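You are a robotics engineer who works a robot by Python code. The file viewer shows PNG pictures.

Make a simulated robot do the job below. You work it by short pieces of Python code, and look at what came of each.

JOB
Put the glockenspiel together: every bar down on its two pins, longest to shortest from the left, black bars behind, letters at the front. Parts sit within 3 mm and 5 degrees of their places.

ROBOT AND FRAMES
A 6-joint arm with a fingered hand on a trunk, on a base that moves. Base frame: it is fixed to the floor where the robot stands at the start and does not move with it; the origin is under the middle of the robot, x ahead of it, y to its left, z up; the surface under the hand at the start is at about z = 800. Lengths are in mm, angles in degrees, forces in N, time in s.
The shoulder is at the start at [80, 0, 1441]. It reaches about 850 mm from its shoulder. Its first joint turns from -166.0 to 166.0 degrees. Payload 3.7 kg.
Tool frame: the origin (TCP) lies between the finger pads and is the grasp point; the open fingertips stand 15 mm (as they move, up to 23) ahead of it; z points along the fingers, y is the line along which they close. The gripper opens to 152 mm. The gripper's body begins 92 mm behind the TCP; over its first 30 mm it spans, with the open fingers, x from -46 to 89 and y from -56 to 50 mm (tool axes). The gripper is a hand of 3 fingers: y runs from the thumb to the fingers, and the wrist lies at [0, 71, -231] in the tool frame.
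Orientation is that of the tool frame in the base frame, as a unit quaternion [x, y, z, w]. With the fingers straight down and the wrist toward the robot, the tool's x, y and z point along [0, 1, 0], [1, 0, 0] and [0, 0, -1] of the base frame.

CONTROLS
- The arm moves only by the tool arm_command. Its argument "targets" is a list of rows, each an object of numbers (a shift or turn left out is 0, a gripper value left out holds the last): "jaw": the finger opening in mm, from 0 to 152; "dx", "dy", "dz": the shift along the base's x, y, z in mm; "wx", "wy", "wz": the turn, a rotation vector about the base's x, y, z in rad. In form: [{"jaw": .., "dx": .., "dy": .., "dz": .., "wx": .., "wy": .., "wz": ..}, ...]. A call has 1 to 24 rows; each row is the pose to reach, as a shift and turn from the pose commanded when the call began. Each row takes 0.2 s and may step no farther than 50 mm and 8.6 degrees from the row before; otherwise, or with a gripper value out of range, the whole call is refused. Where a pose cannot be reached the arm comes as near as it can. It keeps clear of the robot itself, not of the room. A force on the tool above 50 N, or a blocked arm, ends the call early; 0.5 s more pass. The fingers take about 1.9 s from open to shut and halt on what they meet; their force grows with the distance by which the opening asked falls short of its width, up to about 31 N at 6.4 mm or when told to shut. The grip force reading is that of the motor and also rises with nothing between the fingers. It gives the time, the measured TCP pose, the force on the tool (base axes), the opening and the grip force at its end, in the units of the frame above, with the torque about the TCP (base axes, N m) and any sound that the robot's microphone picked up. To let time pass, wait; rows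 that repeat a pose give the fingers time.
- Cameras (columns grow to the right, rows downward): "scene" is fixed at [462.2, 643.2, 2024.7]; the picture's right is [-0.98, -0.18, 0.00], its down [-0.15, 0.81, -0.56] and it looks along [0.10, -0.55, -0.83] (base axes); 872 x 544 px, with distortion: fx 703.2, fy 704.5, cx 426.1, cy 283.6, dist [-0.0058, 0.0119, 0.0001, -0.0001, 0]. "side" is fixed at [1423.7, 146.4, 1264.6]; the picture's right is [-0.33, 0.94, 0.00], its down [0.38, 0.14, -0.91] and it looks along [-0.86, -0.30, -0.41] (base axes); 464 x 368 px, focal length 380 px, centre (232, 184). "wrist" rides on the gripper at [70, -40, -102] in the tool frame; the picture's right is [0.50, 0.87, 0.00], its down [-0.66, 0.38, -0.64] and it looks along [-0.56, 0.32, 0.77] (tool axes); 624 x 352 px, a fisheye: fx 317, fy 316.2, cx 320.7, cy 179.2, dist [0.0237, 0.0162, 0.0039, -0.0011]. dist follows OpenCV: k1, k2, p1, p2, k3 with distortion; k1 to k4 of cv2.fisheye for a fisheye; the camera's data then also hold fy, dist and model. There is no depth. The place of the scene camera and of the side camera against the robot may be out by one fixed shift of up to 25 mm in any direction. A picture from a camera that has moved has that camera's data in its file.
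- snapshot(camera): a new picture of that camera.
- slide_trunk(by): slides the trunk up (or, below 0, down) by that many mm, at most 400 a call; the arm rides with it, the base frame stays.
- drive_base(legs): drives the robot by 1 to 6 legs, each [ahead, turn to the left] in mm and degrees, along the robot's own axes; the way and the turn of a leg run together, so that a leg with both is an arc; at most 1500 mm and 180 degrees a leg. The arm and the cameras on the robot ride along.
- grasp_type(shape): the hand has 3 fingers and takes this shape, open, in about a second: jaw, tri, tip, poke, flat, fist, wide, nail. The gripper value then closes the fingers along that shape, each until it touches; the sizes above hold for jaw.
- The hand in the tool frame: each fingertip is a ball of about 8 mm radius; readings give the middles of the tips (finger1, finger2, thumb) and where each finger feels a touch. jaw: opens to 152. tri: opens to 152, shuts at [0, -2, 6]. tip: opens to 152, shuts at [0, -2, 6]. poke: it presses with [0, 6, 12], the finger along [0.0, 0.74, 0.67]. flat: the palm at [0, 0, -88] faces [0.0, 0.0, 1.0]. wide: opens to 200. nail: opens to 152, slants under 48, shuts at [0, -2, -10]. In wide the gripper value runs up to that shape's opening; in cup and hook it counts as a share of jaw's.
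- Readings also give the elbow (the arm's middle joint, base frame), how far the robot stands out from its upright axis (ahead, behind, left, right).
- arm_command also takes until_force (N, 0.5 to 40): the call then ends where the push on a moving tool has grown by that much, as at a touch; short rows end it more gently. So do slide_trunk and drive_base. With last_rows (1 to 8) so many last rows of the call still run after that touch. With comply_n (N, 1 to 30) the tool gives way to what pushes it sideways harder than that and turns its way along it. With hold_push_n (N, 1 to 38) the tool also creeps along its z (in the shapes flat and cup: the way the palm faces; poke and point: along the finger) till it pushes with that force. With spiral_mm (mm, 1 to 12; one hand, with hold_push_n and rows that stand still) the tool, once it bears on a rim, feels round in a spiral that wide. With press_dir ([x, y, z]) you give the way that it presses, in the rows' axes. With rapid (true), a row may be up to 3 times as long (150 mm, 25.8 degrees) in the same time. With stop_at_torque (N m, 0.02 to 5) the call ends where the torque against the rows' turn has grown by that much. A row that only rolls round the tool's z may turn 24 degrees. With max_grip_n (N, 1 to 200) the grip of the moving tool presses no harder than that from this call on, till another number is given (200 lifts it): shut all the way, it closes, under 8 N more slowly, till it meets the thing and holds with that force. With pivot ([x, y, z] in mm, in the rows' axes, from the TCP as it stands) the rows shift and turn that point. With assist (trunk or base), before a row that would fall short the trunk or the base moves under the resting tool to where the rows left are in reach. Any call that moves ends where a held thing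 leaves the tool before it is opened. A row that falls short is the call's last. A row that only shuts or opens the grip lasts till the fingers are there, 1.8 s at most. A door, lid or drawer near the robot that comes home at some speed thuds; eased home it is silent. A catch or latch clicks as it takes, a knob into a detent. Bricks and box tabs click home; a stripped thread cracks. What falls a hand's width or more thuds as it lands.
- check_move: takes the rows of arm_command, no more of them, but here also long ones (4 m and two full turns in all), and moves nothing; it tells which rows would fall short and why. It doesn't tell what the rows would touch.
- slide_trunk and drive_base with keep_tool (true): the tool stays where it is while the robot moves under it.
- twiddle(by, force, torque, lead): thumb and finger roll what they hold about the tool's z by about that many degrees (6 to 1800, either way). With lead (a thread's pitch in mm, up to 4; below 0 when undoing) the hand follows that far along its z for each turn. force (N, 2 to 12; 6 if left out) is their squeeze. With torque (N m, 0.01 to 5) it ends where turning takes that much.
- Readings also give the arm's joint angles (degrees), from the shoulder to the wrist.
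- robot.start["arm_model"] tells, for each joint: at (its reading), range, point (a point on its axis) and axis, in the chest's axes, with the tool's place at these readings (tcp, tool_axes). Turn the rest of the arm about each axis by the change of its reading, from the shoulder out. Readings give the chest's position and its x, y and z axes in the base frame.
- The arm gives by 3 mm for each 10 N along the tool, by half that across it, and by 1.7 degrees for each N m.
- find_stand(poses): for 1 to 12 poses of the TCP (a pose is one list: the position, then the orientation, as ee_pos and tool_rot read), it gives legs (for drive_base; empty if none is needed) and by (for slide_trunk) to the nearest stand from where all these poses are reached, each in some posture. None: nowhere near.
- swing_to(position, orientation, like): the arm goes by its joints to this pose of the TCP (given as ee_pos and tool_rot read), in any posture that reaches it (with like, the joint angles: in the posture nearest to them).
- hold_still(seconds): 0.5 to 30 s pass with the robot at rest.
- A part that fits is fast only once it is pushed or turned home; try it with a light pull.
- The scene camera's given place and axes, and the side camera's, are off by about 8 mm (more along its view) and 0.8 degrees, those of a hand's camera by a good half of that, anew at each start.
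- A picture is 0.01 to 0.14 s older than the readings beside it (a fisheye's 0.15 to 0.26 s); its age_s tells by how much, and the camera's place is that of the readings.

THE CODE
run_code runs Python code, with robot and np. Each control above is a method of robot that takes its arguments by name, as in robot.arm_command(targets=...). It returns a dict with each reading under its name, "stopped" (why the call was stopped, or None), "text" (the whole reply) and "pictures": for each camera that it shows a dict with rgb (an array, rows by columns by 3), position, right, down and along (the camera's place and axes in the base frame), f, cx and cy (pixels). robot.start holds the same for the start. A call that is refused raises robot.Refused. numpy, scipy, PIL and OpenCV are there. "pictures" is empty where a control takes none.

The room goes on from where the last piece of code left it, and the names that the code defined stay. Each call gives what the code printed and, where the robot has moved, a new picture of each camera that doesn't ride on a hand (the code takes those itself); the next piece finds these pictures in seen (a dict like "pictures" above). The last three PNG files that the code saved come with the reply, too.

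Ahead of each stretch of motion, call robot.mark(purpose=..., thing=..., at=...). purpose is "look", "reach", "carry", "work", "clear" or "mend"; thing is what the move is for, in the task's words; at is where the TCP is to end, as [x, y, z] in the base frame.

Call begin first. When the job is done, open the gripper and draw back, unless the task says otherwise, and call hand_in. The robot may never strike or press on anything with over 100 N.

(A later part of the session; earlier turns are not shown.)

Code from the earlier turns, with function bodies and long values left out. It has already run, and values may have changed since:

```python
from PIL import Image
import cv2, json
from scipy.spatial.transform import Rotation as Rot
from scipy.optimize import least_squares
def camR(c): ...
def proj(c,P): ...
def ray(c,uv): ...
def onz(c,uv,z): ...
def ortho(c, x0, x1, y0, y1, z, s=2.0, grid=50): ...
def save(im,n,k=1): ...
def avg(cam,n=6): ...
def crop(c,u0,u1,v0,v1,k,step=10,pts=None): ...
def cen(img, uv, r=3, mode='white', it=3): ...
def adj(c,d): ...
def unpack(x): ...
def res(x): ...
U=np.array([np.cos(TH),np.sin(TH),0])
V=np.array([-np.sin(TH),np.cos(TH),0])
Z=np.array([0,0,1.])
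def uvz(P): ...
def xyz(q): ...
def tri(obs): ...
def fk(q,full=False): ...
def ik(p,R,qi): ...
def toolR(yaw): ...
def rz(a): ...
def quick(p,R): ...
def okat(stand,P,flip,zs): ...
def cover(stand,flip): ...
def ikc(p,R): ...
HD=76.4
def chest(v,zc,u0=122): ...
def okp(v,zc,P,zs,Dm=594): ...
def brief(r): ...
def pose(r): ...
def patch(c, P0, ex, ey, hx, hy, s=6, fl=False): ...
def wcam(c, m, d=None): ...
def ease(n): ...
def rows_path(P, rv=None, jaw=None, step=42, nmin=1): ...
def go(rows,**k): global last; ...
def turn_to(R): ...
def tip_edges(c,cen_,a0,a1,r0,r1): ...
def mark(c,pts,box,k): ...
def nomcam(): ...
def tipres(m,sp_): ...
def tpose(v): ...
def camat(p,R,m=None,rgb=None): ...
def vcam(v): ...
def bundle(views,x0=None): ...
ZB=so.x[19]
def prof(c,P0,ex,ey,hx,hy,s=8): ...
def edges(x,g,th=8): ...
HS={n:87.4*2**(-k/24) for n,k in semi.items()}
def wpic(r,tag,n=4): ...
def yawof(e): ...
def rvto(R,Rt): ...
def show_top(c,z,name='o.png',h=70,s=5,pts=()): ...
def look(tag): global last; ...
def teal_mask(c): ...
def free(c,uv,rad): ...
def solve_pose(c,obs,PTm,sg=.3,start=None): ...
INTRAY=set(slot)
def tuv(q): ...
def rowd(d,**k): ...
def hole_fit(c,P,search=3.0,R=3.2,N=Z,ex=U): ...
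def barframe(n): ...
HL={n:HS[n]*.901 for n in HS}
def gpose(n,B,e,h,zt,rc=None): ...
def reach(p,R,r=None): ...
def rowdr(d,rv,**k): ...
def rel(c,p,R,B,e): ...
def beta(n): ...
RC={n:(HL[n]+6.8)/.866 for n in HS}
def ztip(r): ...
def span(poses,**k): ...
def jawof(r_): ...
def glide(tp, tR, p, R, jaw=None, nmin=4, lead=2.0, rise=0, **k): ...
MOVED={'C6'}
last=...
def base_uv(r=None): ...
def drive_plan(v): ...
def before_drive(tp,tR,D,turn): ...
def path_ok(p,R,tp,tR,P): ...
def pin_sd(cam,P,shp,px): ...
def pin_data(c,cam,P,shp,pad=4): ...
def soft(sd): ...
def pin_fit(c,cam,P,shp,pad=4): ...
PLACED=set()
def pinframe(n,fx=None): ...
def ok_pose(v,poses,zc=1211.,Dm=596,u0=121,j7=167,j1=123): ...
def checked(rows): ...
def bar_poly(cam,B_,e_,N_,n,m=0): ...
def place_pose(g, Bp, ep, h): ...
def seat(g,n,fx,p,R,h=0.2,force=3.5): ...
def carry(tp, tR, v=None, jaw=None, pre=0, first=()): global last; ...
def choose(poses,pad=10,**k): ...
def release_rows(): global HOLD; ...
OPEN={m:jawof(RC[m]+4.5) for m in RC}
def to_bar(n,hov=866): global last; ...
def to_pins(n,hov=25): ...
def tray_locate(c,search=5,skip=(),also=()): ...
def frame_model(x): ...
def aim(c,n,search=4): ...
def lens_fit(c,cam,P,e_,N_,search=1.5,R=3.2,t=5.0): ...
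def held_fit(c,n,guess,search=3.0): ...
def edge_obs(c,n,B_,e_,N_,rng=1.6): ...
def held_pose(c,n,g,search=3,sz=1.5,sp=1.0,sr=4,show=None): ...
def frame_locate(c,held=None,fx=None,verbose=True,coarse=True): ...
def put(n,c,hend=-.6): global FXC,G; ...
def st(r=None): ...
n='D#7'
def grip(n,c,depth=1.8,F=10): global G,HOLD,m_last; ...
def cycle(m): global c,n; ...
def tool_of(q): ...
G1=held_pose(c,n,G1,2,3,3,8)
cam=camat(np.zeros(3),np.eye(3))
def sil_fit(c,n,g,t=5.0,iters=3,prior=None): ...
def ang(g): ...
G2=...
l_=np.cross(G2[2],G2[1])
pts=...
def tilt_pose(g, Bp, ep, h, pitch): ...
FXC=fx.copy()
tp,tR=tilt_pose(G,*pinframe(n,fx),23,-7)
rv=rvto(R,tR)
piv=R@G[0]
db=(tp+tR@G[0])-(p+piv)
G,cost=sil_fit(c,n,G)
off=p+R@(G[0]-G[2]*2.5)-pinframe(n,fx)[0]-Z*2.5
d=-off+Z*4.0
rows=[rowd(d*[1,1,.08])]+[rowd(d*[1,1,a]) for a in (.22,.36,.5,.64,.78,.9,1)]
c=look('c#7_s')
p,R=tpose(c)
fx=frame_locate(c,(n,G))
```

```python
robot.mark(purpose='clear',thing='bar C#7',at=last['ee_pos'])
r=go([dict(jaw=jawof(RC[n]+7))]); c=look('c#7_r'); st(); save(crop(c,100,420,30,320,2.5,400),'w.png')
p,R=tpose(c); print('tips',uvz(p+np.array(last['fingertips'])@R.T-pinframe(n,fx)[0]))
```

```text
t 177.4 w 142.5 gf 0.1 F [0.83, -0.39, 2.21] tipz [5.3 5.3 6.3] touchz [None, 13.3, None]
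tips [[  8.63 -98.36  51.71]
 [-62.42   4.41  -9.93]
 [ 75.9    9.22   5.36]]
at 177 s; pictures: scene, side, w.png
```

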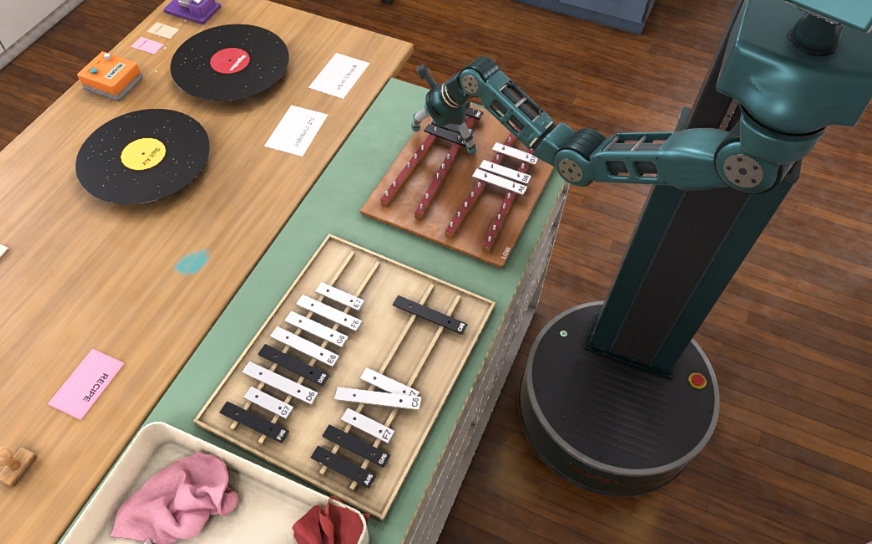

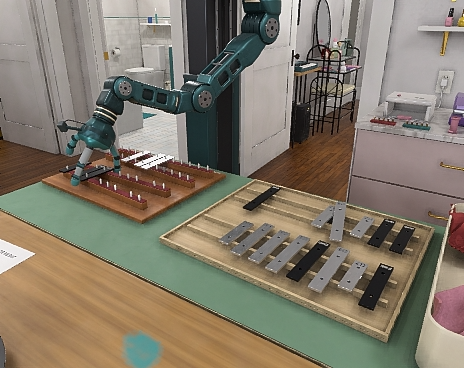

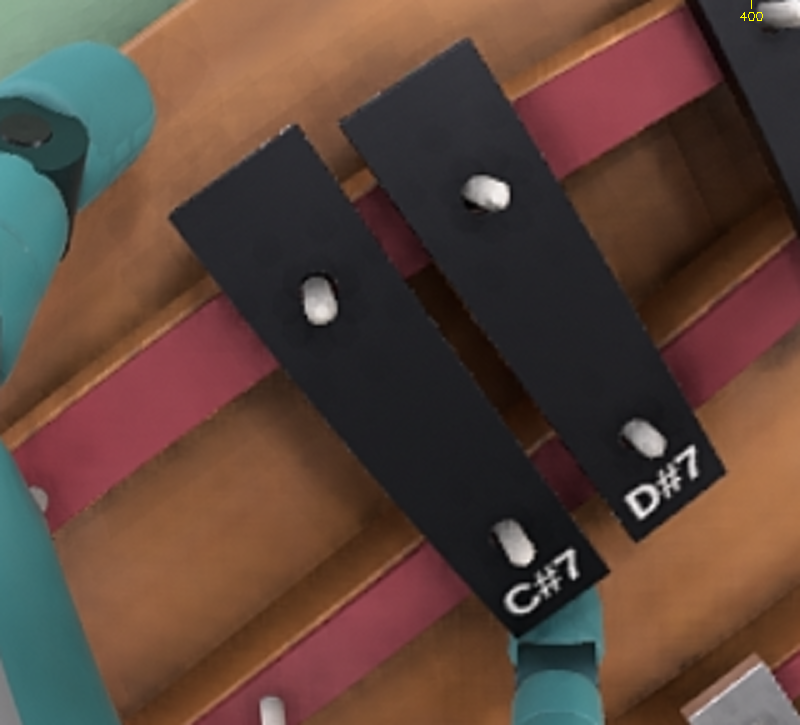

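```python
PLACED.add('C#7'); HOLD=None
robot.mark(purpose='clear',thing='bar C#7',at=(pose(last)[0]-U*6+Z*36).tolist())
r=go([rowd(-U*4+Z*3),rowd(-U*6+Z*14),rowd(-U*6+Z*36)]); st()
def cycle(m,depth=1.2):
    global n,c
    n=m; c=to_bar(n); grip(n,c,depth); c=to_pins(n); st(); return put(n,c)
cycle('E7')
```

```text
t 178.5 w 139.4 gf 0.1 F [0.0, -0.2, 0.3] tipz [5.3 5.8 6.3] touchz []
 drive [169.2, -1.9] None [126.3 -88.7  75.2]
 locate [ 2.3  4.8 -0.4  0.3] z [-0.4, -0.5, -0.6, -0.2] n 6 | holes [([0.0, -0.1], 0.95), ([-0.1, -0.1], 0.87)]
 locate [ 2.8  1.5 -0.2  0.2] z [-0.4, -0.3, -0.2] n 6 | holes [([-0.0, -0.0], 0.94), ([-0.1, 0.0], 0.86)]
 last bit [-0.07  1.67 -7.37]
 t 186.6 w 104.4 gf 10.0 F [-0.09, -0.1, 0.19] tipz [5.9 5.5 5.9] touchz [None, 5.7, 4.6]
 drive [-196.3, 1.2] None [ 127.6 -284.9   76.1]
 t 192.8 w 94.1 gf 10.5 F [0.06, 0.55, -0.21] tipz [5.2 6.  5.3] touchz [None, 6.0, 4.8]
 held d [-1.4 -0.7  0.9] rpy [-0.3 -0.9 -0.7] sc [0.9, 0.75] 28 res [ 0.3 -0.2 -1.2  0.7] 0.66
 frame [ 564.36 -112.06   -0.41  835.08] pins [2 4 0 0] med res 0.31
 off [-1.32 -3.21 26.28]
 held d [-0.3 -0.   0.3] rpy [ 0.3 -0.2 -0.2] sc [0.93, 0.78] 32 res [ 0.7 -0.6 -0.5  0.5] 0.26
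 frame [ 565.03 -112.48   -0.4   835.31] pins [2 3 0 0] med res 0.38
 off [ 0.45  0.5  16.75]
 t 196.4 w 93.7 gf 10.1 F [0.33, -0.27, -0.51] tipz [5.2 6.  6.1] touchz [None, 5.7, 3.9]
 seated [-0.33 -0.57  1.27]
at 196 s; pictures: scene, side, w.png
```

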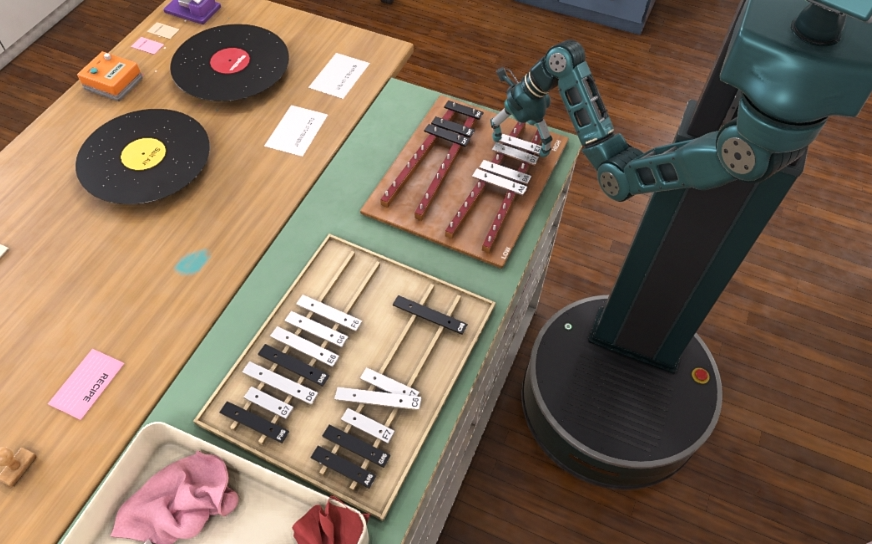

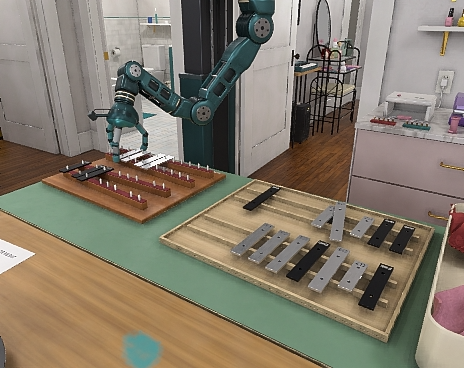

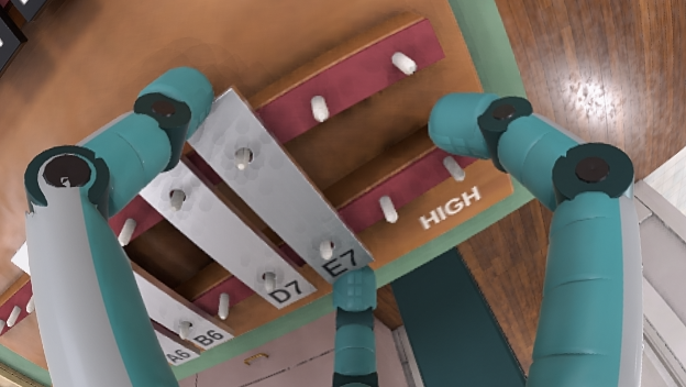

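```python
cycle('F7')
```

```text
released 123.2 None
 drive [414.9, 0.0] None [115.2 136.8  76. ]
 locate [ 1.1  1.1 -0.3  0.1] z [-0.4, 0.1, -0.7, -0.0] n 7 | holes [([0.0, -0.2], 0.94), ([-0.1, -0.0], 0.84)]
 locate [1.3 0.4 0.8 0.1] z [-0.4, 1.1, 0.9] n 6 | holes [([0.1, 0.1], 0.95), ([0.1, -0.1], 0.84)]
 last bit [ 0.83  0.78 -6.57]
 t 207.6 w 100.4 gf 9.9 F [-0.09, 0.16, -0.16] tipz [6.  6.  5.7] touchz [None, 5.5, 5.2]
 drive [-451.8, 0.7] None [ 135.3 -306.1   77.3]
 t 214.5 w 92.2 gf 10.3 F [-0.01, 0.04, -0.71] tipz [5.4 5.7 6.2] touchz [None, 6.2, 3.1]
 held d [-1.5 -0.7  0.8] rpy [ 0.3 -0.6 -0.5] sc [0.92, 0.77] 28 res [ 0.7 -0.6 -0.5  0.5] 0.49
 frame [ 563.33 -112.28   -0.39  834.75] pins [1 3 0 0] med res 0.23
 off [ 2.16 12.31 23.99]
Traceback (most recent call last):
  File "code80", line 2, in <module>
    cycle('F7')
    ~~~~~^^^^^^
  File "code79", line 7, in cycle
    n=m; c=to_bar(n); grip(n,c,depth); c=to_pins(n); st(); return put(n,c)
                                                                  ~~~^^^^^
  File "code71", line 5, in put
    off=uvz(p+R@G[0]-pinframe(n,fx)[0]-Z*5); print(' off',off); assert np.abs(off[:2]).max()<11; FXC=fx.copy()
                                                                       ^^^^^^^^^^^^^^^^^^^^^^^^
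AssertionError
at 215 s; pictures: scene, side
```

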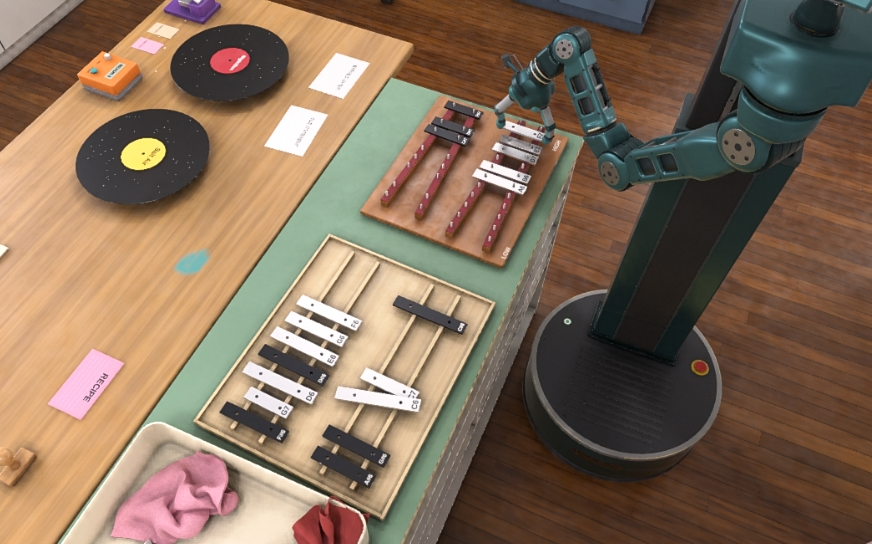

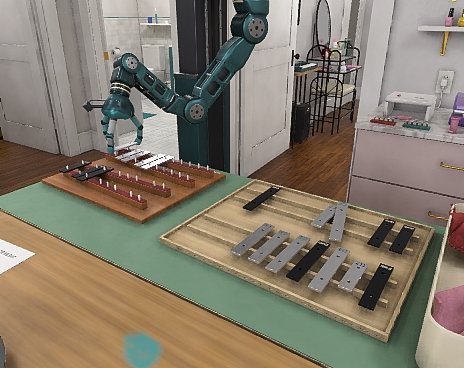

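```python
def put(n,c,hend=-.9):
    global G,FXC
    G0=G; G=held_pose(c,n,G0,7,2.5); fx=frame_locate(c,(n,G)); p,R=tpose(c); assert len(c['pins'])>=3
    off=uvz(p+R@G[0]-pinframe(n,fx)[0]-Z*5); print(' off',off); assert np.abs(off[:2]).max()<32 and np.linalg.norm(pinframe(n,fx)[0]-pinframe(n)[0])<7; FXC=fx.copy()
    N_=G0[2]-G[1]*(G0[2]@G[1]); N_=N_/np.linalg.norm(N_); roll=np.degrees(np.arccos(np.clip(N_@G[2],-1,1)))
    assert roll<8,roll
    G=(G[0],G[1],N_)
    tp,tR=place_pose(G,*pinframe(n,fx),17); d=tp-p; t=np.linspace(0,1,20)[:,None]
    r=go(checked(rows_path(d*[1,1,0]*(1-(1-t)**3)+d*[0,0,1]*t**2,rvto(R,tR),nmin=3)))
    c1=c; c=look(n+'_f2'); G2=held_pose(c,n,G,2); G=(G2[0],G2[1],G[2]-G2[1]*(G[2]@G2[1])); fx=locate2(c1,c,n); p,R=tpose(c)
    off=uvz(p+R@G[0]-pinframe(n,fx)[0]-Z*5); print(' off',off); assert np.abs(off[:2]).max()<3
    r=seat(G,n,fx,p,R,h=hend)
    c=look(n+'_s'); st(); p,R=tpose(c); off=uvz(p+R@G[0]-pinframe(n,fx)[0]-Z*5); print(' seated (by reading)',off)
    save(c['rgb'],'w.png',1.1); return off
def track(c1,c2,n,verbose=True):
    # follow corners of placed bars and rail ends from picture 1 (frame known) into picture 2
    fx=c1['fx']; Pm,e_=frame_model(fx); l=np.cross(Z,e_); L=[]
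    for m in PLACED:
        B_=pinframe(m,fx)[0]+Z*5; L+=[B_+e_*a*HL[m]+l*b*12.5 for a in(1,-1) for b in(1,-1)]
    for k,sg in(((0,11),-1),((1,11),-1),((2,7),-1),((3,7),-1),((0,0),1),((1,0),1),((2,0),1),((3,0),1)): L.append(Pm[k]+l*sg*17)
    cs=[vcam(c1),vcam(c2)]; pol=[]
    for c_,cc in zip((c1,c2),cs):
        p,R=tpose(c_); pol.append(bar_poly(cc,p+R@G[0],R@G[1],R@G[2],n))
    obs=[]
    for P_ in L:
        dist=np.linalg.norm(P_-cs[1]['position']); h=8
        if dist>240: continue
        ok=True
        for c_,cc,pl in zip((c1,c2),cs,pol):
            for q in proj(cc,P_+np.array([[a,b,0] for a in(-h,0,h) for b in(-h,0,h)])):
                ok&=free(c_,q,3) and cv2.pointPolygonTest(pl,(float(q[0]),float(q[1])),True)<-3
        if not ok: continue
        T=patch(cs[0],P_,U,V,h,h,5,True)[0]; I=patch(cs[1],P_,U,V,h+4,h+4,5,True)[0]
        T,I=[a-cv2.GaussianBlur(a,(0,0),8) for a in (T,I)]
        m_=cv2.matchTemplate(I,T[4:-4,4:-4].copy(),cv2.TM_CCOEFF_NORMED); j,i=np.unravel_index(m_.argmax(),m_.shape)
        if m_.max()<.8 or min(i,j)==0 or max(i,j)==len(m_)-1: continue
        di=(m_[j,i-1]-m_[j,i+1])/(2*(m_[j,i-1]-2*m_[j,i]+m_[j,i+1])); dj=(m_[j-1,i]-m_[j+1,i])/(2*(m_[j-1,i]-2*m_[j,i]+m_[j+1,i]))
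        s=(np.array([i+di,j+dj])-24)/5; obs.append((P_,proj(cs[1],P_+U*s[0]+V*s[1])))
    if len(obs)<2: return None
    A=np.array([o[0] for o in obs]); q=np.array([o[1] for o in obs]); C=pinframe(n,fx)[0]
    s=least_squares(lambda x:np.r_[((proj(cs[1],(A-C)@rz(np.radians(x[3])).T+C+x[:3])-q)/.35).ravel(),x[2]/.9,x[3]/.15],np.zeros(4),loss='cauchy',f_scale=1.5)
    O=(xyz([fx[0],fx[1],fx[3]])-C)@rz(np.radians(s.x[3])).T+C+s.x[:3]; out=np.r_[uvz(O)[:2],fx[2]+s.x[3],O[2],fx[4]]
    if verbose: print(' tracked',len(obs),'med res',round(float(np.median(np.abs(s.fun[:-2]))),2))
    return out
def locate2(c1,c2,n):
    try: fa=frame_locate(c2,(n,G),coarse=False)
    except Exception as ex: fa=None; c2['pins']={}
    fb=track(c1,c2,n); Pm=frame_model(c1['fx'])[0]; C=pinframe(n,c1['fx'])[0]
    near=sum(np.linalg.norm(Pm[k]-C)<85 for k in c2['pins'])
    if fa is not None and fb is not None: print(' pins vs track',uvz(pinframe(n,fa)[0]-pinframe(n,fb)[0]),'near pins',near)
    if near>=2 and len(c2['pins'])>=3: return fa
    assert fb is not None; c2['fx']=fb; return fb
put(n,c)
```

```text
held d [ 0.2 -0.2  0.5] rpy [ 0.1 -0.4 -0.1] sc [0.92, 0.76] 28 res [ 0.6 -0.6 -0.2  0.3] 0.38
 frame [ 563.33 -112.28   -0.39  834.75] pins [1 3 0 0] med res 0.23
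 off [ 2.39 12.09 24.46]
 held d [ 0.2 -0.1  0.2] rpy [-0.5 -0.1 -0.1] sc [0.93, 0.8] 33 res [ 0.7 -0.5 -0.6  0.5] 0.29
 frame [ 563.38 -113.01   -0.35  834.32] pins [1 1 0 0] med res 0.13
 tracked 2 med res 0.15
 pins vs track [-0.51  0.38 -0.29] near pins 2
 off [ 0.02  0.8  17.9 ]
 t 218.3 w 92.3 gf 9.8 F [1.1, 0.2, 2.1] tipz [5.4 5.7 6.2] touchz [None, 6.3, 4.1]
 seated (by reading) [-0.12 -0.28  0.75]
at 218 s; pictures: scene, side, w.png
```

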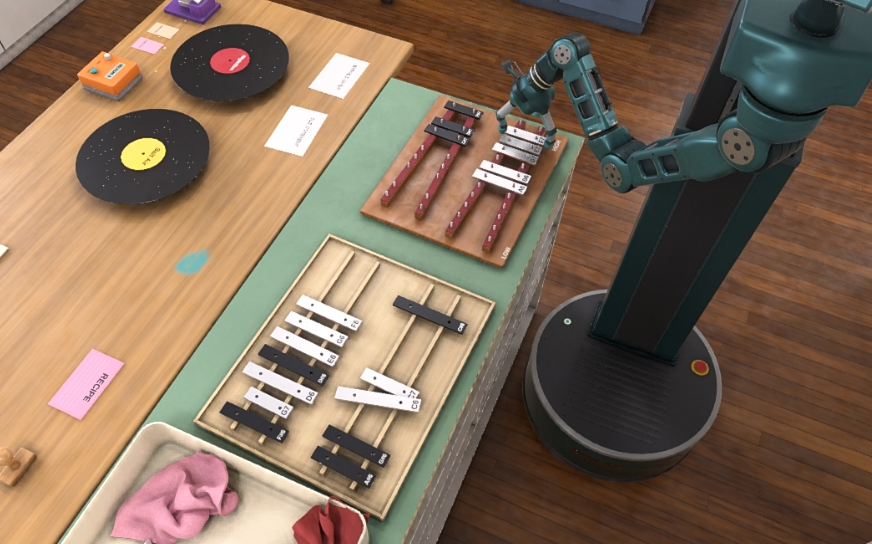

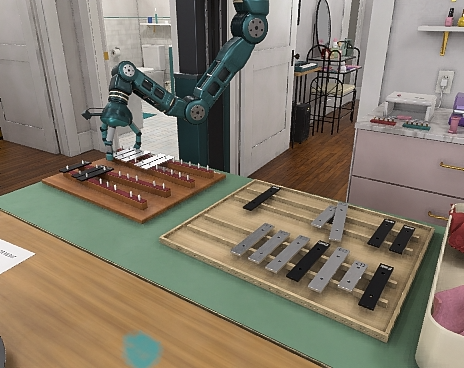

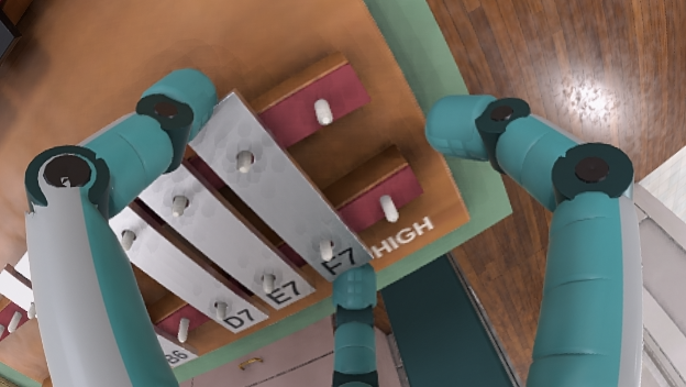

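```python
U0=126
def drive_plan(v):
    u0,v0,h=base_uv(); s=(v-v0); want=U0-0.028*v; ht=h+15.2; miss=want-(u0+s*np.cos(np.radians(ht)))
    turn_pos=-np.degrees(2*miss/s); turn_head=HD-h; w=.55 if abs(s)>300 else .25
    turn=float(np.clip(w*turn_pos+(1-w)*turn_head,-2,2)); turn=0. if abs(turn)<.5 else round(turn*.8,1)
    hm=np.radians(h+turn/2); return [float(round(s,1)),turn],np.array([np.cos(hm),np.sin(hm),0])*s,turn
def choose(poses,pad=10,**k):
    v0=base_uv()[1]; zc=last['chest position'][2]; u0=base_uv()[0]+.028*v0
    if ok_pose(v0,poses,zc=zc,u0=u0,**k): return None
    a=[v for v in range(-600,600,5) if v!=round(v0) and all(ok_pose(v+s,poses,zc=zc,u0=u0+drive_plan(v)[1]@U+.028*(v-v0)-3,**k) for s in(-pad,pad))]
    assert a,'no stand'
    return min(a,key=lambda v:abs(v-v0))
def to_pins(n,hov=25,side=0):
    Bp,ep=pinframe(n); ps=[place_pose(G,Bp+V*side,ep,hov),place_pose(G,Bp,ep,0)]; v=choose(ps,pad=18)
    robot.mark(purpose='carry',thing='bar '+n,at=ps[1][0].tolist())
    carry(*ps[0],v=v,pre=13)
    return look(n+'_f')
def cycle(m,depth=1.2,side=0):
    global n,c
    n=m; c=to_bar(n); grip(n,c,depth); c=to_pins(n,side=side); st(); return put(n,c)
for m in ('G7','F#6','G6','F6'):
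    B_,e_,_=barframe(m)
    try: print(m,choose([gpose(m,B_,e_,h,6) for h in (866,ZB-2)]))
    except AssertionError: print(m,'no stand')
cycle('G7',side=12)
```

```text
G7 250
F#6 no stand
G6 15
F6 -55
 released 120.1 None
 drive [556.2, -1.0] None [103.4 262.   77.6]
 locate [ 1.9  1.7 -0.2  0.2] z [-0.4, 0.1] n 7 | holes [([-0.3, -0.2], 0.95), ([0.0, -0.5], 0.87)]
 locate [1.  2.8 0.9 0.1] z [-0.4, 0.8, 1.5] n 8 | holes [([0.1, 0.0], 0.96), ([0.2, 0.2], 0.84)]
 last bit [ 0.2  -0.03 -8.37]
 t 230.5 w 97.2 gf 9.9 F [0.12, 0.12, 0.17] tipz [6.3 5.9 6.6] touchz [None, 5.9, 5.7]
 drive [-617.0, 0.0] None [ 133.8 -347.5   78. ]
 t 238.0 w 89.5 gf 10.0 F [0.04, 0.13, -0.01] tipz [3.8 5.9 6.2] touchz [None, 6.3, 6.8]
 held d [-0.4 -2.5  2.4] rpy [-0.2 -1.2 -1.4] sc [0.87, 0.73] 37 res [ 0.7 -0.4 -1.4  0.7] 0.53
 frame [ 564.38 -112.42   -0.34  835.25] pins [1 2 0 0] med res 0.05
 off [ 1.48 25.08 26.49]
 held d [0.2 0.  0.2] rpy [-0.4 -0.5 -0.4] sc [0.91, 0.71] 30 res [ 0.2 -0.1 -3.   1. ] 0.42
 tracked 3 med res 0.12
 off [-0.11 -0.36 17.26]
 t 241.8 w 89.1 gf 9.7 F [-0.24, -1.54, 1.5] tipz [3.8 5.9 6.1] touchz [None, 5.8, 6.2]
 seated (by reading) [ 0.51 -0.38 -0.57]
at 242 s; pictures: scene, side, w.png
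```

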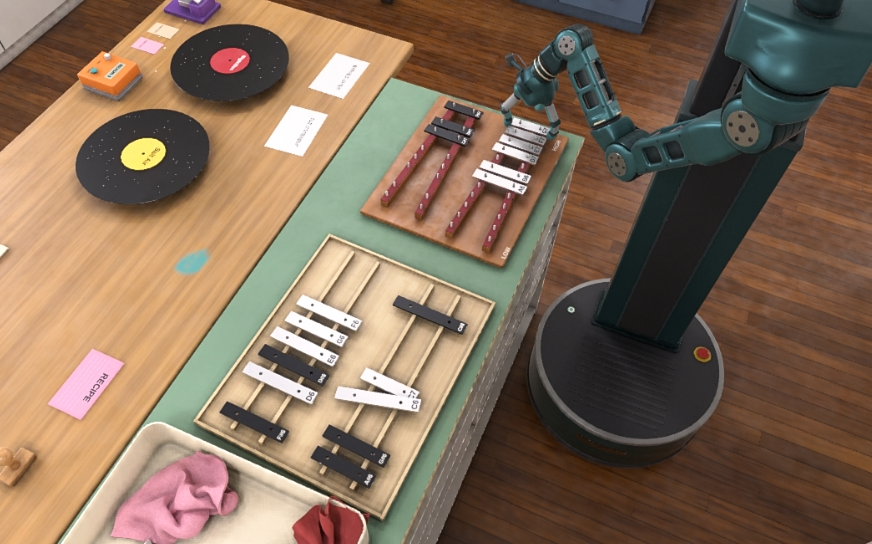

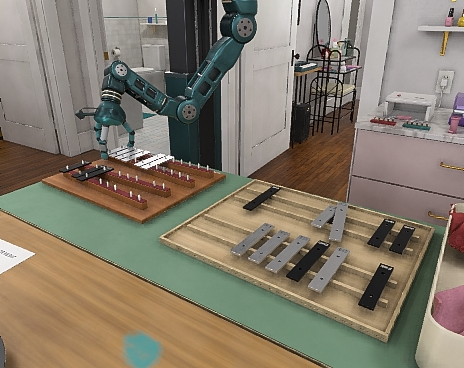

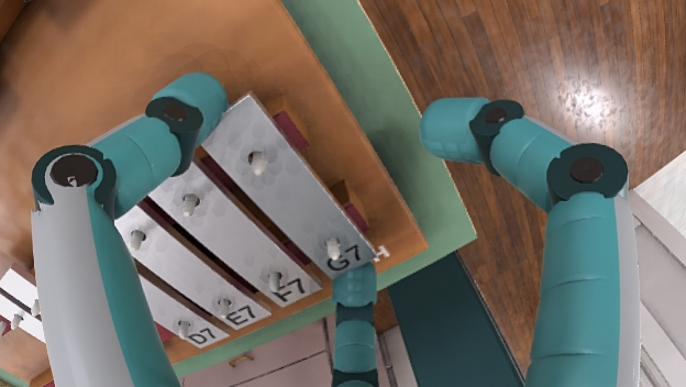

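```python
cycle('A#6')
```

```text
released 114.3 None
 drive [557.5, -1.6] None [116.6 210.1  75.5]
 locate [-0.1 -0.3  0.1  0.1] z [-0.4, 1.0, -0.2] n 4 | holes [([0.0, -0.1], 0.85), ([-0.2, -0.3], 0.68)]
 locate [ 0.8  2.  -0.6  0.1] z [-0.4, -0.6] n 4 | holes [([-0.1, 0.1], 0.87), ([-0.0, 0.2], 0.72)]
 last bit [ 0.01 -0.43 -5.63]
 t 253.4 w 128.4 gf 9.9 F [0.01, 0.24, 0.16] tipz [6.9 6.2 5.8] touchz [None, 6.3, 3.5]
 drive [-420.1, 1.5] None [ 129.6 -205.8   77.3]
 t 260.5 w 111.4 gf 10.2 F [0.25, 0.06, -0.76] tipz [6.9 6.1 5. ] touchz [None, 5.9, 3.9]
 held d [-1.3 -0.6 -0.2] rpy [ 1.1  0.8 -0.4] sc [np.float64(0.9), np.float64(0.77)] 37 res [-0.3  0.7 -2.2  0.1] 0.23
 frame [ 564.7  -111.72   -0.51  834.79] pins [1 4 3 1] med res 0.35
 off [ 0.13  4.7  26.88]
 held d [-0.3  0.1 -0.3] rpy [1.9 0.4 0.2] sc [np.float64(0.79), np.float64(0.83)] 37 res [-0.3  0.7 -1.3  0.1] 0.22
 frame [ 565.24 -111.96   -0.42  834.51] pins [0 2 4 4] med res 0.4
 tracked 7 med res 0.27
 pins vs track [-0.    0.08  0.49] near pins 6
 off [-1.41 -0.5  16.14]
 t 264.3 w 111.2 gf 10.0 F [-0.44, 0.22, -0.82] tipz [6.9 6.1 5. ] touchz [None, 5.8, 3.1]
 seated (by reading) [-0.92  0.79 -0.43]
at 264 s; pictures: scene, side, w.png
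```

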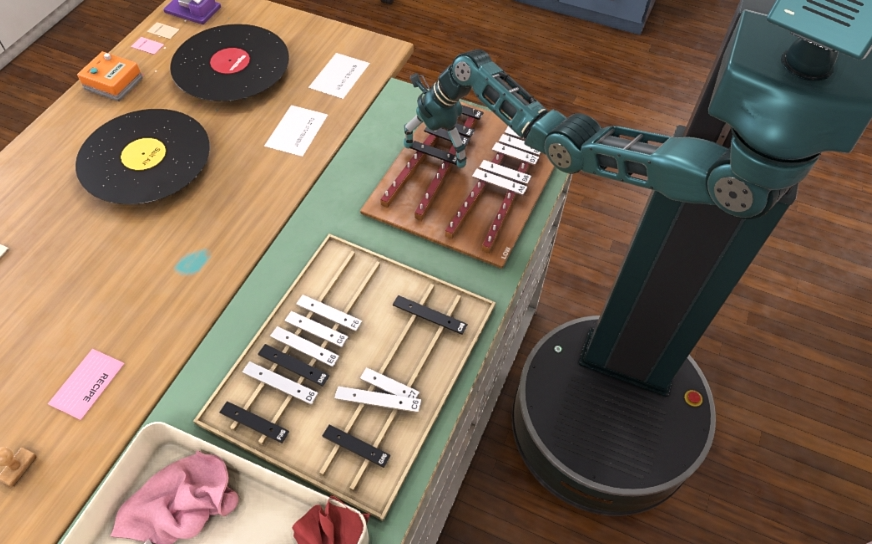

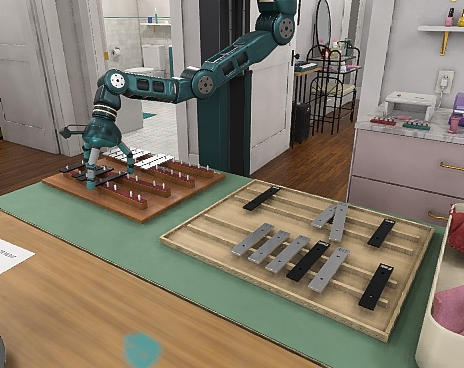

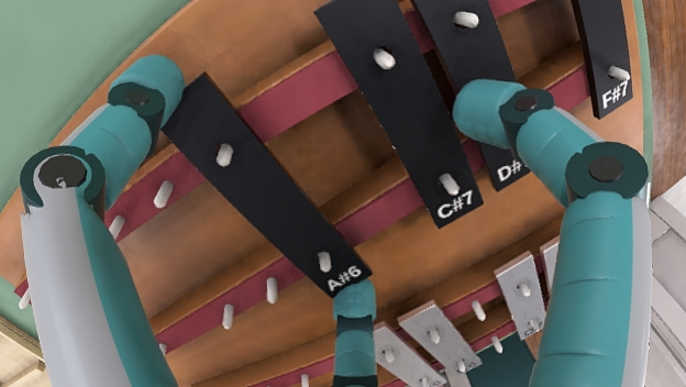

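```python
cycle('G#6',depth=1.5)
```

```text
released 147.3 None
 drive [370.8, -1.4] None [116.1 166.4  76.2]
 locate [ 1.6  2.  -0.2  0.2] z [-0.4, 0.1] n 3 | holes [([0.1, -0.0], 0.77), ([-0.1, 0.0], 0.69)]
 locate [2.  0.5 0.  0. ] z [-0.4, 0.2] n 2 | holes [([0.0, -0.0], 0.87), ([-0.0, 0.0], 0.75)]
 last bit [ 0.55  1.25 -9.26]
 t 275.3 w 138.1 gf 10.5 F [0.16, 0.16, 0.13] tipz [8.4 5.6 6.4] touchz [None, 4.1, 2.4]
 drive [-346.3, 0.9] None [ 123.9 -180.9   76.5]
 t 281.9 w 121.7 gf 10.2 F [0.02, 0.02, -0.38] tipz [8.1 6.3 6. ] touchz [None, 4.7, 2.1]
 held d [-0.8 -0.4  1.1] rpy [-2.4  0.4 -0.6] sc [np.float64(0.89), np.float64(0.66)] 37 res [-0.1  0.4 -0.5 -0.1] 0.13
 frame [ 563.87 -111.42   -0.46  834.22] pins [0 3 2 1] med res 0.41
 off [-2.18  0.27 26.04]
 held d [-1.1 -0.  -0.6] rpy [ 0.1  0.1 -0.2] sc [np.float64(0.89), np.float64(0.77)] 37 res [ 0.   0.1 -3.2  0.7] 0.11
 frame [ 563.69 -112.66   -0.45  834.64] pins [1 2 3 3] med res 0.64
 tracked 9 med res 0.28
 pins vs track [0.09 0.09 0.4 ] near pins 4
 off [-1.6  -0.18 16.55]
 t 285.6 w 120.8 gf 9.9 F [-0.2, 0.2, -0.07] tipz [8.1 4.4 6.3] touchz [None, 3.9, 3.2]
 seated (by reading) [ 0.26  0.2  -1.14]
at 286 s; pictures: scene, side, w.png
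```

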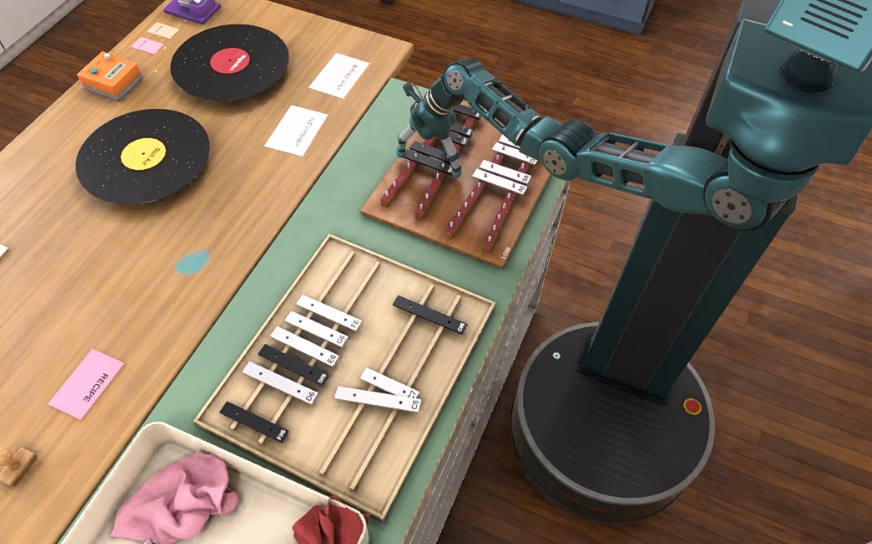

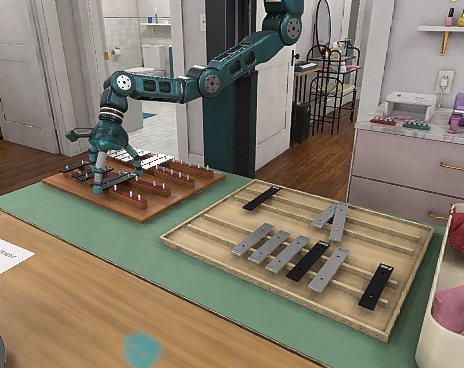

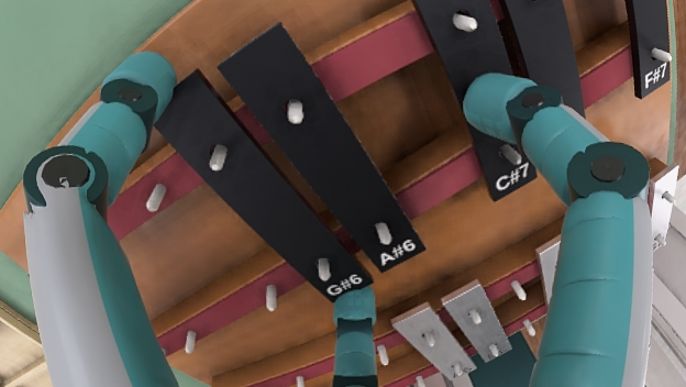

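```python
import inspect
print(HS); print(HL); print(RC); print(OPEN); print(PLACED, INTRAY, MOVED, HOLD)
s=robot.snapshot(camera='scene'); print(s.keys()); 
im=s['pictures']['scene']['rgb']; Image.fromarray(im).resize((872*2,544*2),Image.LANCZOS).save('sc.png')
s=robot.snapshot(camera='side'); im=s['pictures']['side']['rgb']; Image.fromarray(im).resize((464*3,368*3),Image.LANCZOS).save('sd.png')
print(last['text'])
```

```text
{'C6': 87.4, 'C#6': 84.91189165682516, 'D6': 82.49461492838002, 'D#6': 80.14615337608826, 'E6': 77.86454796546566, 'F6': 75.6478954319369, 'F#6': 73.49434669317465, 'G6': 71.40210530663606, 'G#6': 69.36942597101033, 'A6': 67.39461307032701, 'A#6': 65.47601925951099, 'B6': 63.6120440902036, 'C7': 61.80113267570426, 'C#7': 60.0417743939185, 'D7': 58.332501627230506, 'D#7': 56.67188853824913, 'E7': 55.05854988040596, 'F7': 53.49113984241343, 'F#7': 51.968350925618914, 'G7': 50.48891285331833}
{'C6': 78.74740000000001, 'C#6': 76.50561438279948, 'D6': 74.3276480504704, 'D#6': 72.21168419185553, 'E6': 70.15595771688456, 'F6': 68.15875378417515, 'F#6': 66.21840637055035, 'G6': 64.3332968812791, 'G#6': 62.50185279988031, 'A6': 60.72254637636464, 'A#6': 58.993893352819406, 'B6': 57.31445172527344, 'C7': 55.68282054080954, 'C#7': 54.09763872892057, 'D7': 52.557583966134686, 'D#7': 51.061371572962464, 'E7': 49.60775344224577, 'F7': 48.195516998014504, 'F#7': 46.82348418398264, 'G7': 45.490510480839816}
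{'C6': 98.78452655889147, 'C#6': 96.19585956443358, 'D6': 93.68088689430762, 'D#6': 91.23751061415187, 'E6': 88.8636925137235, 'F6': 86.55745240666876, 'F#6': 84.31686647869556, 'G6': 82.14006568277031, 'G#6': 80.02523418000035, 'A6': 77.97060782490144, 'A#6': 75.97447269378685, 'B6': 74.03516365505017, 'C7': 72.15106298014958, 'C#7': 70.32059899413461, 'D7': 68.54224476458971, 'D#7': 66.81451682790123, 'E7': 65.13597395178495, 'F7': 63.50521593304215, 'F#7': 61.92088242954116, 'G7': 60.381651825450135}
{'C6': 190.56905311778294, 'C#6': 185.39171912886715, 'D6': 180.36177378861524, 'D#6': 175.47502122830375, 'E6': 170.727385027447, 'F6': 166.11490481333752, 'F#6': 161.63373295739112, 'G6': 157.28013136554063, 'G#6': 153.0504683600007, 'A6': 148.94121564980287, 'A#6': 144.9489453875737, 'B6': 141.07032731010034, 'C7': 137.30212596029915, 'C#7': 133.64119798826923, 'D7': 130.08448952917942, 'D#7': 126.62903365580246, 'E7': 123.2719479035699, 'F7': 120.0104318660843, 'F#7': 116.84176485908233, 'G7': 113.76330365090027}
{'C#7', 'G7', 'F#7', 'E7', 'F7', 'D7', 'B6', 'D#7', 'A6', 'A#6'} {'E6', 'C7', 'D6', 'F#6', 'G6', 'C#6', 'D#6', 'C6', 'F6'} {'C6'} G#6
dict_keys(['stopped', 'text', 'taken', 'pictures'])
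clock: 285.6
ee_pos: [628.7, -475.1, 851.0]
tool_rot: [0.791, -0.604, 0.041, 0.089]
ft_force: [-0.1, -0.3, -0.4]
mean force: [-0.2, 0.2, -0.07]
wrist_torque: [-0.03, -0.02, -0.01]
gripper_width: 120.8
grip_force: 9.9
shape: wide
fingertips: [[46.2, 25.7, 8.1], [-69.0, 38.4, 4.4], [0.2, -78.0, 6.3]]
touch: [-, [-66.3, 35.4, 3.9], [-3.3, -73.6, 3.2]]
joint angles: [110.6, 59.4, 0.0, 41.4, 21.2, -71.6, 125.9]
elbow: [351.8, -304.4, 1068.7]
trunk travel left (down, up): [-573.0, 267.0]
robot x, y, heading: [72.1, -207.0, 76.5]
stands out: [268.0, 268.0, 304.0, 697.0]
chest position: [74.1, -206.7, 1212.0]
chest axes: [[0.2304, 0.9731, 0.0001], [-0.9731, 0.2304, 0.0002], [0.0002, -0.0001, 1.0]]
at 286 s; pictures: sc.png, sd.png
```

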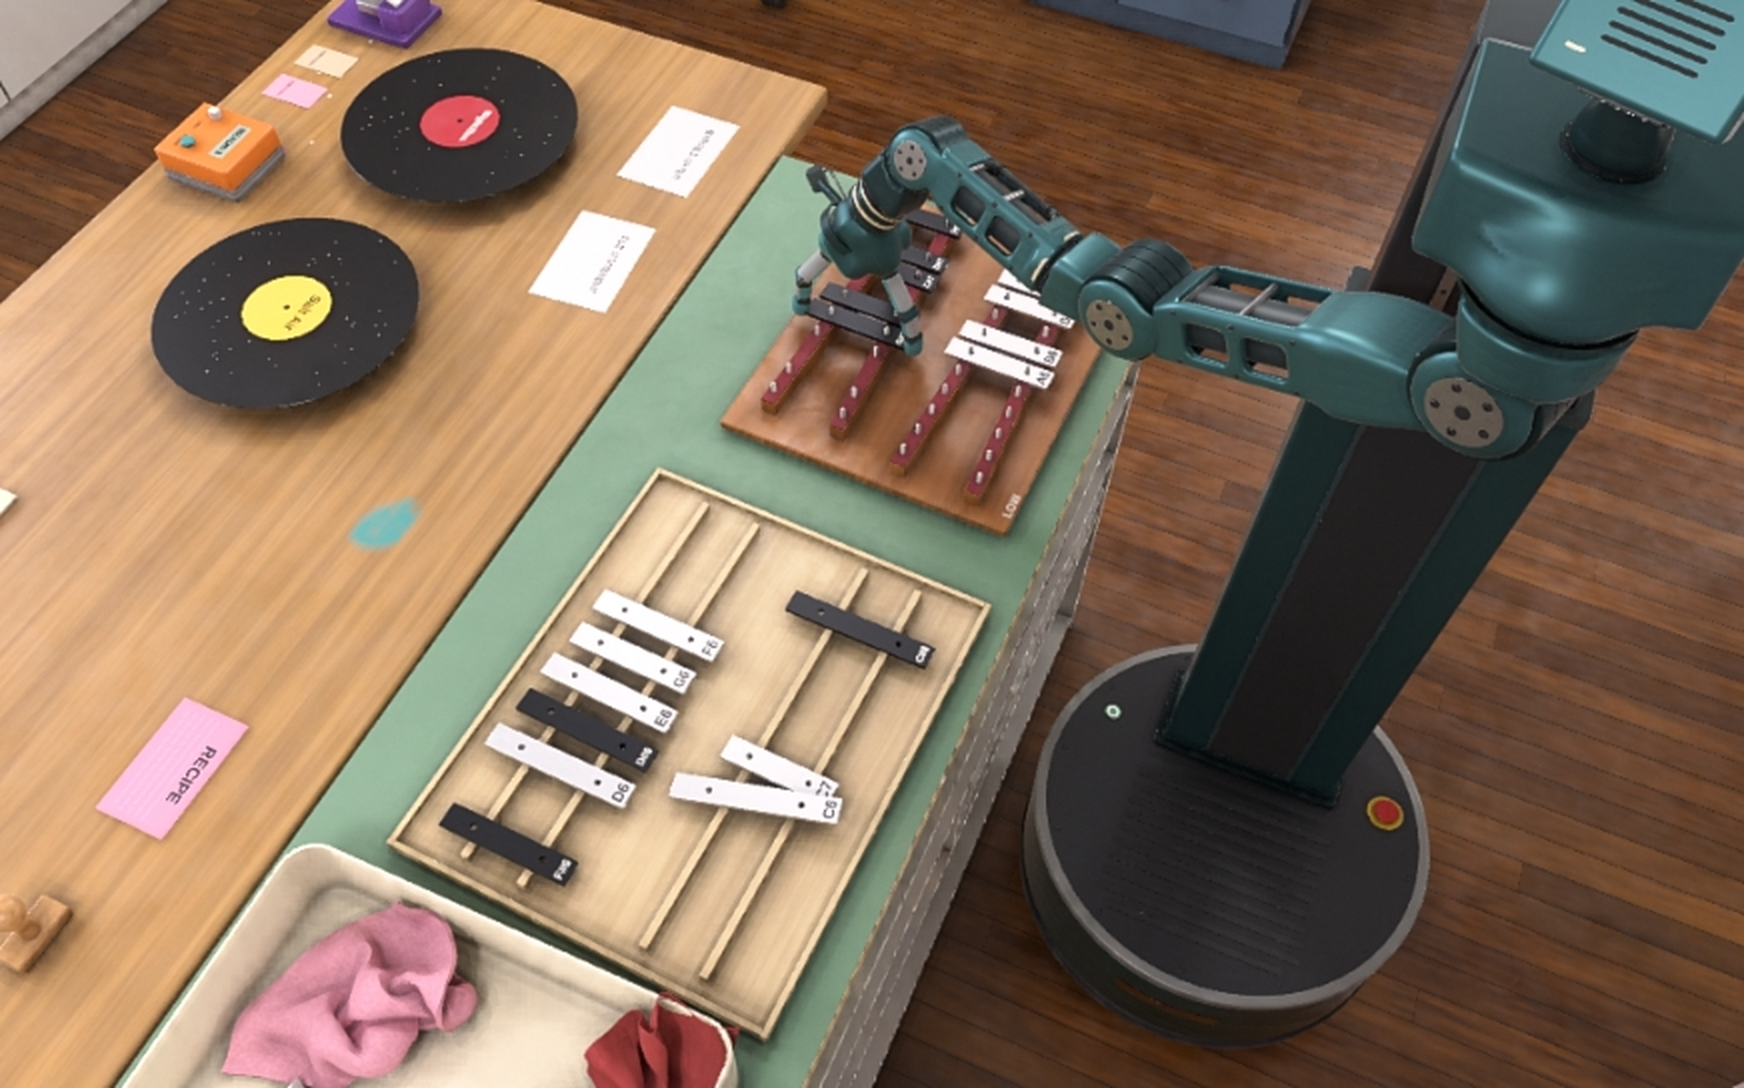

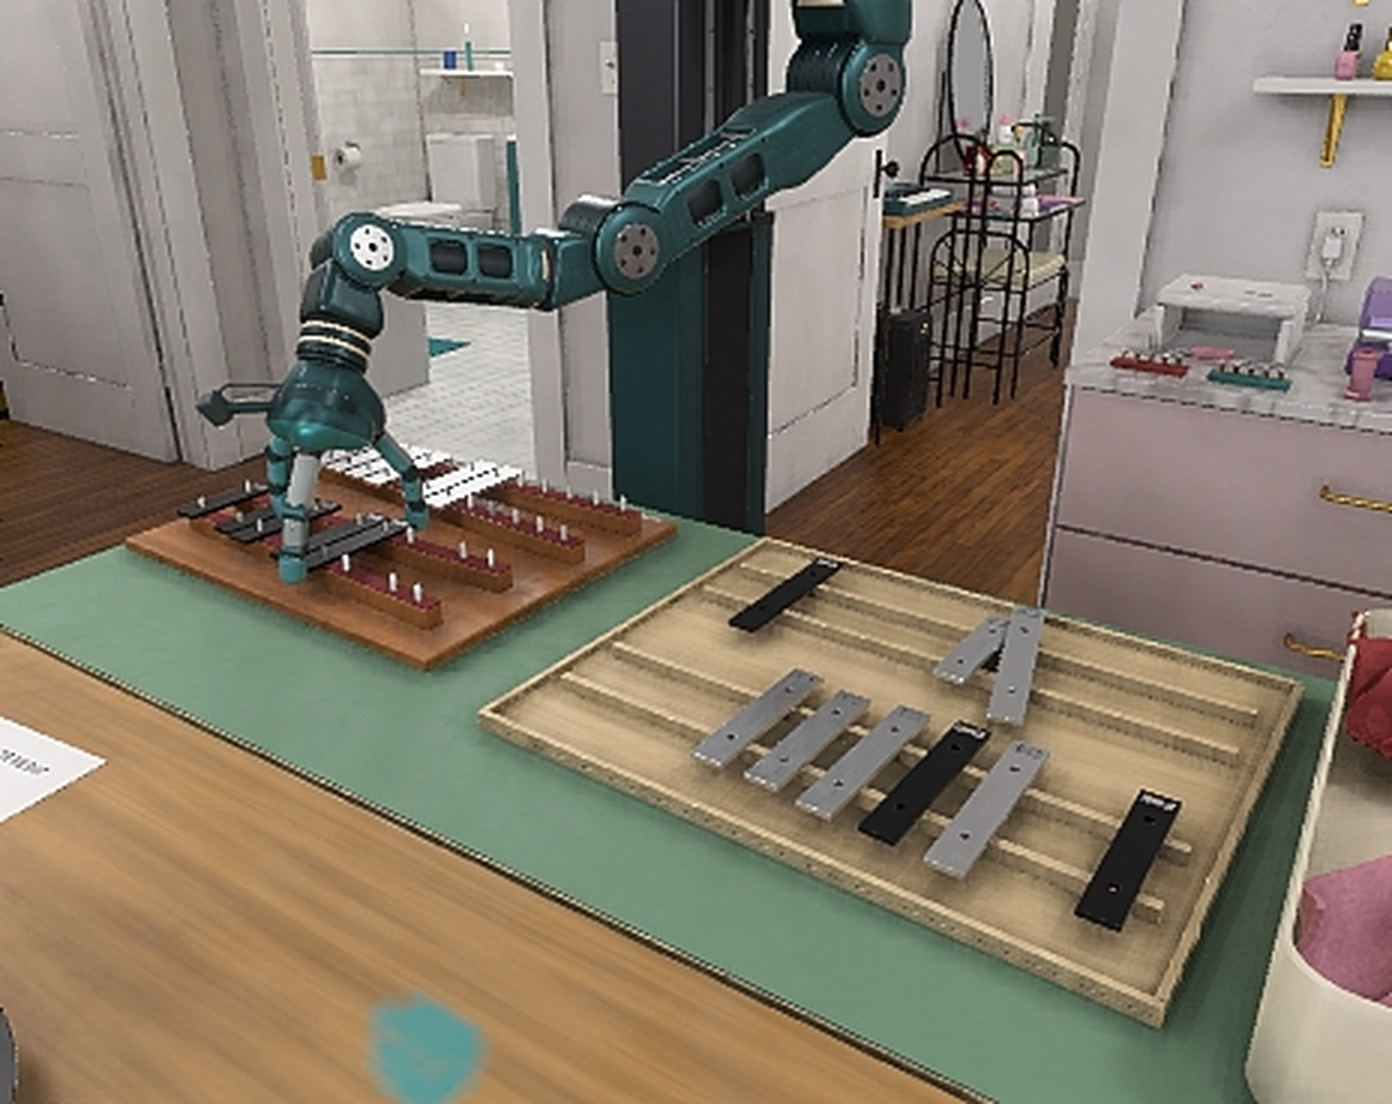

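```python
n='G6'; c=to_bar(n); st(); p,R,fs=aim(c,n,4); save(c['rgb'],'w.png',1.3); print(base_uv())
```

```text
released 154.5 None
 drive [235.9, -0.8] None [120.7  57.3  76. ]
 t 292.5 w 153.7 gf 0.0 F [-0.03, -0.1, -0.03] tipz [5.2 5.4 5.1] touchz []
 locate [ 1.4  2.2 -0.2  0.1] z [-0.4, -0.6, 0.2, -0.3, 0.5] n 8 | holes [([-0.0, -0.1], 0.94), ([0.1, -0.0], 0.87)]
(np.float64(120.80850605663177), np.float64(57.27848517868435), 76.0)
at 292 s; pictures: scene, side, w.png
```

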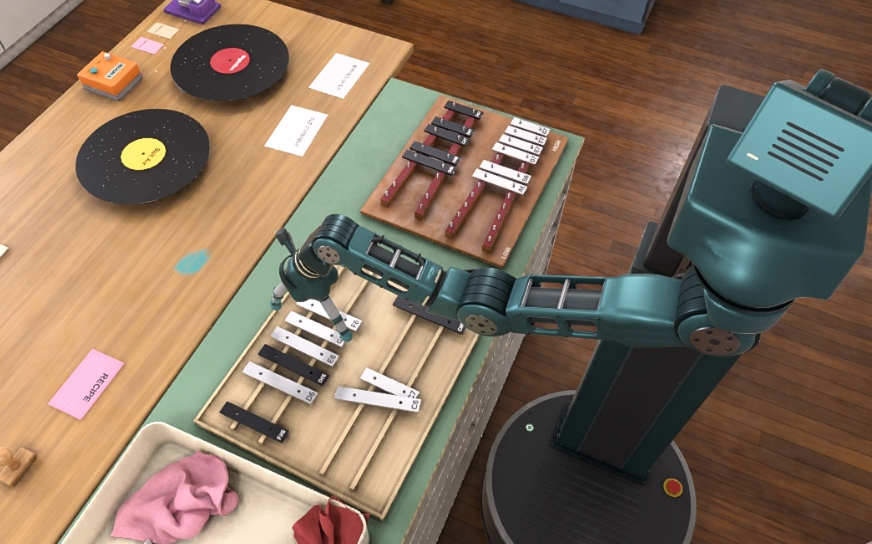

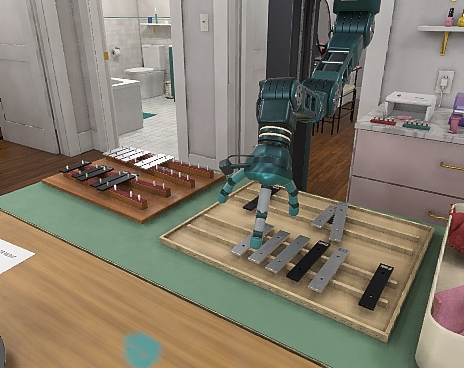

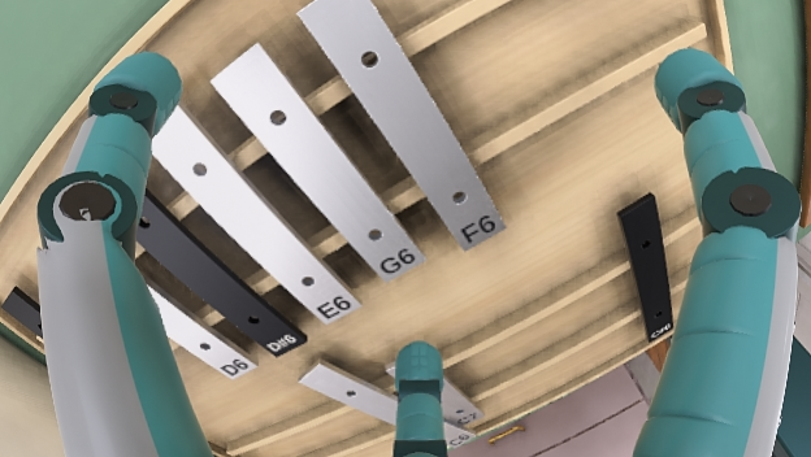

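```python
grip(n,c,1.6); print(last['touch'],last['fingertips'])
c=wpic(last,'G6_g'); save(c['rgb'],'w.png',1.2)
```

```text
locate [ 1.4  2.2 -0.2  0.1] z [-0.4, -0.6, 0.2, -0.3, 0.5] n 8 | holes [([-0.0, -0.1], 0.94), ([0.1, -0.0], 0.87)]
 locate [ 2.3  1.8 -0.2  0.2] z [-0.4, -0.5, -0.0, -0.3] n 7 | holes [([0.0, 0.0], 0.97), ([0.0, -0.1], 0.84)]
 last bit [-1.32  0.54 -8.29]
 t 295.7 w 138.0 gf 10.0 F [-0.18, 0.19, 0.0] tipz [7.  4.6 5.9] touchz [None, 3.3, 2.3]
[None, [-68.0, 35.8, 3.3], [-2.6, -76.5, 2.3]] [[57.5, 33.1, 7.0], [-71.0, 41.6, 4.6], [0.3, -82.0, 5.9]]
at 296 s; pictures: scene, side, w.png
```

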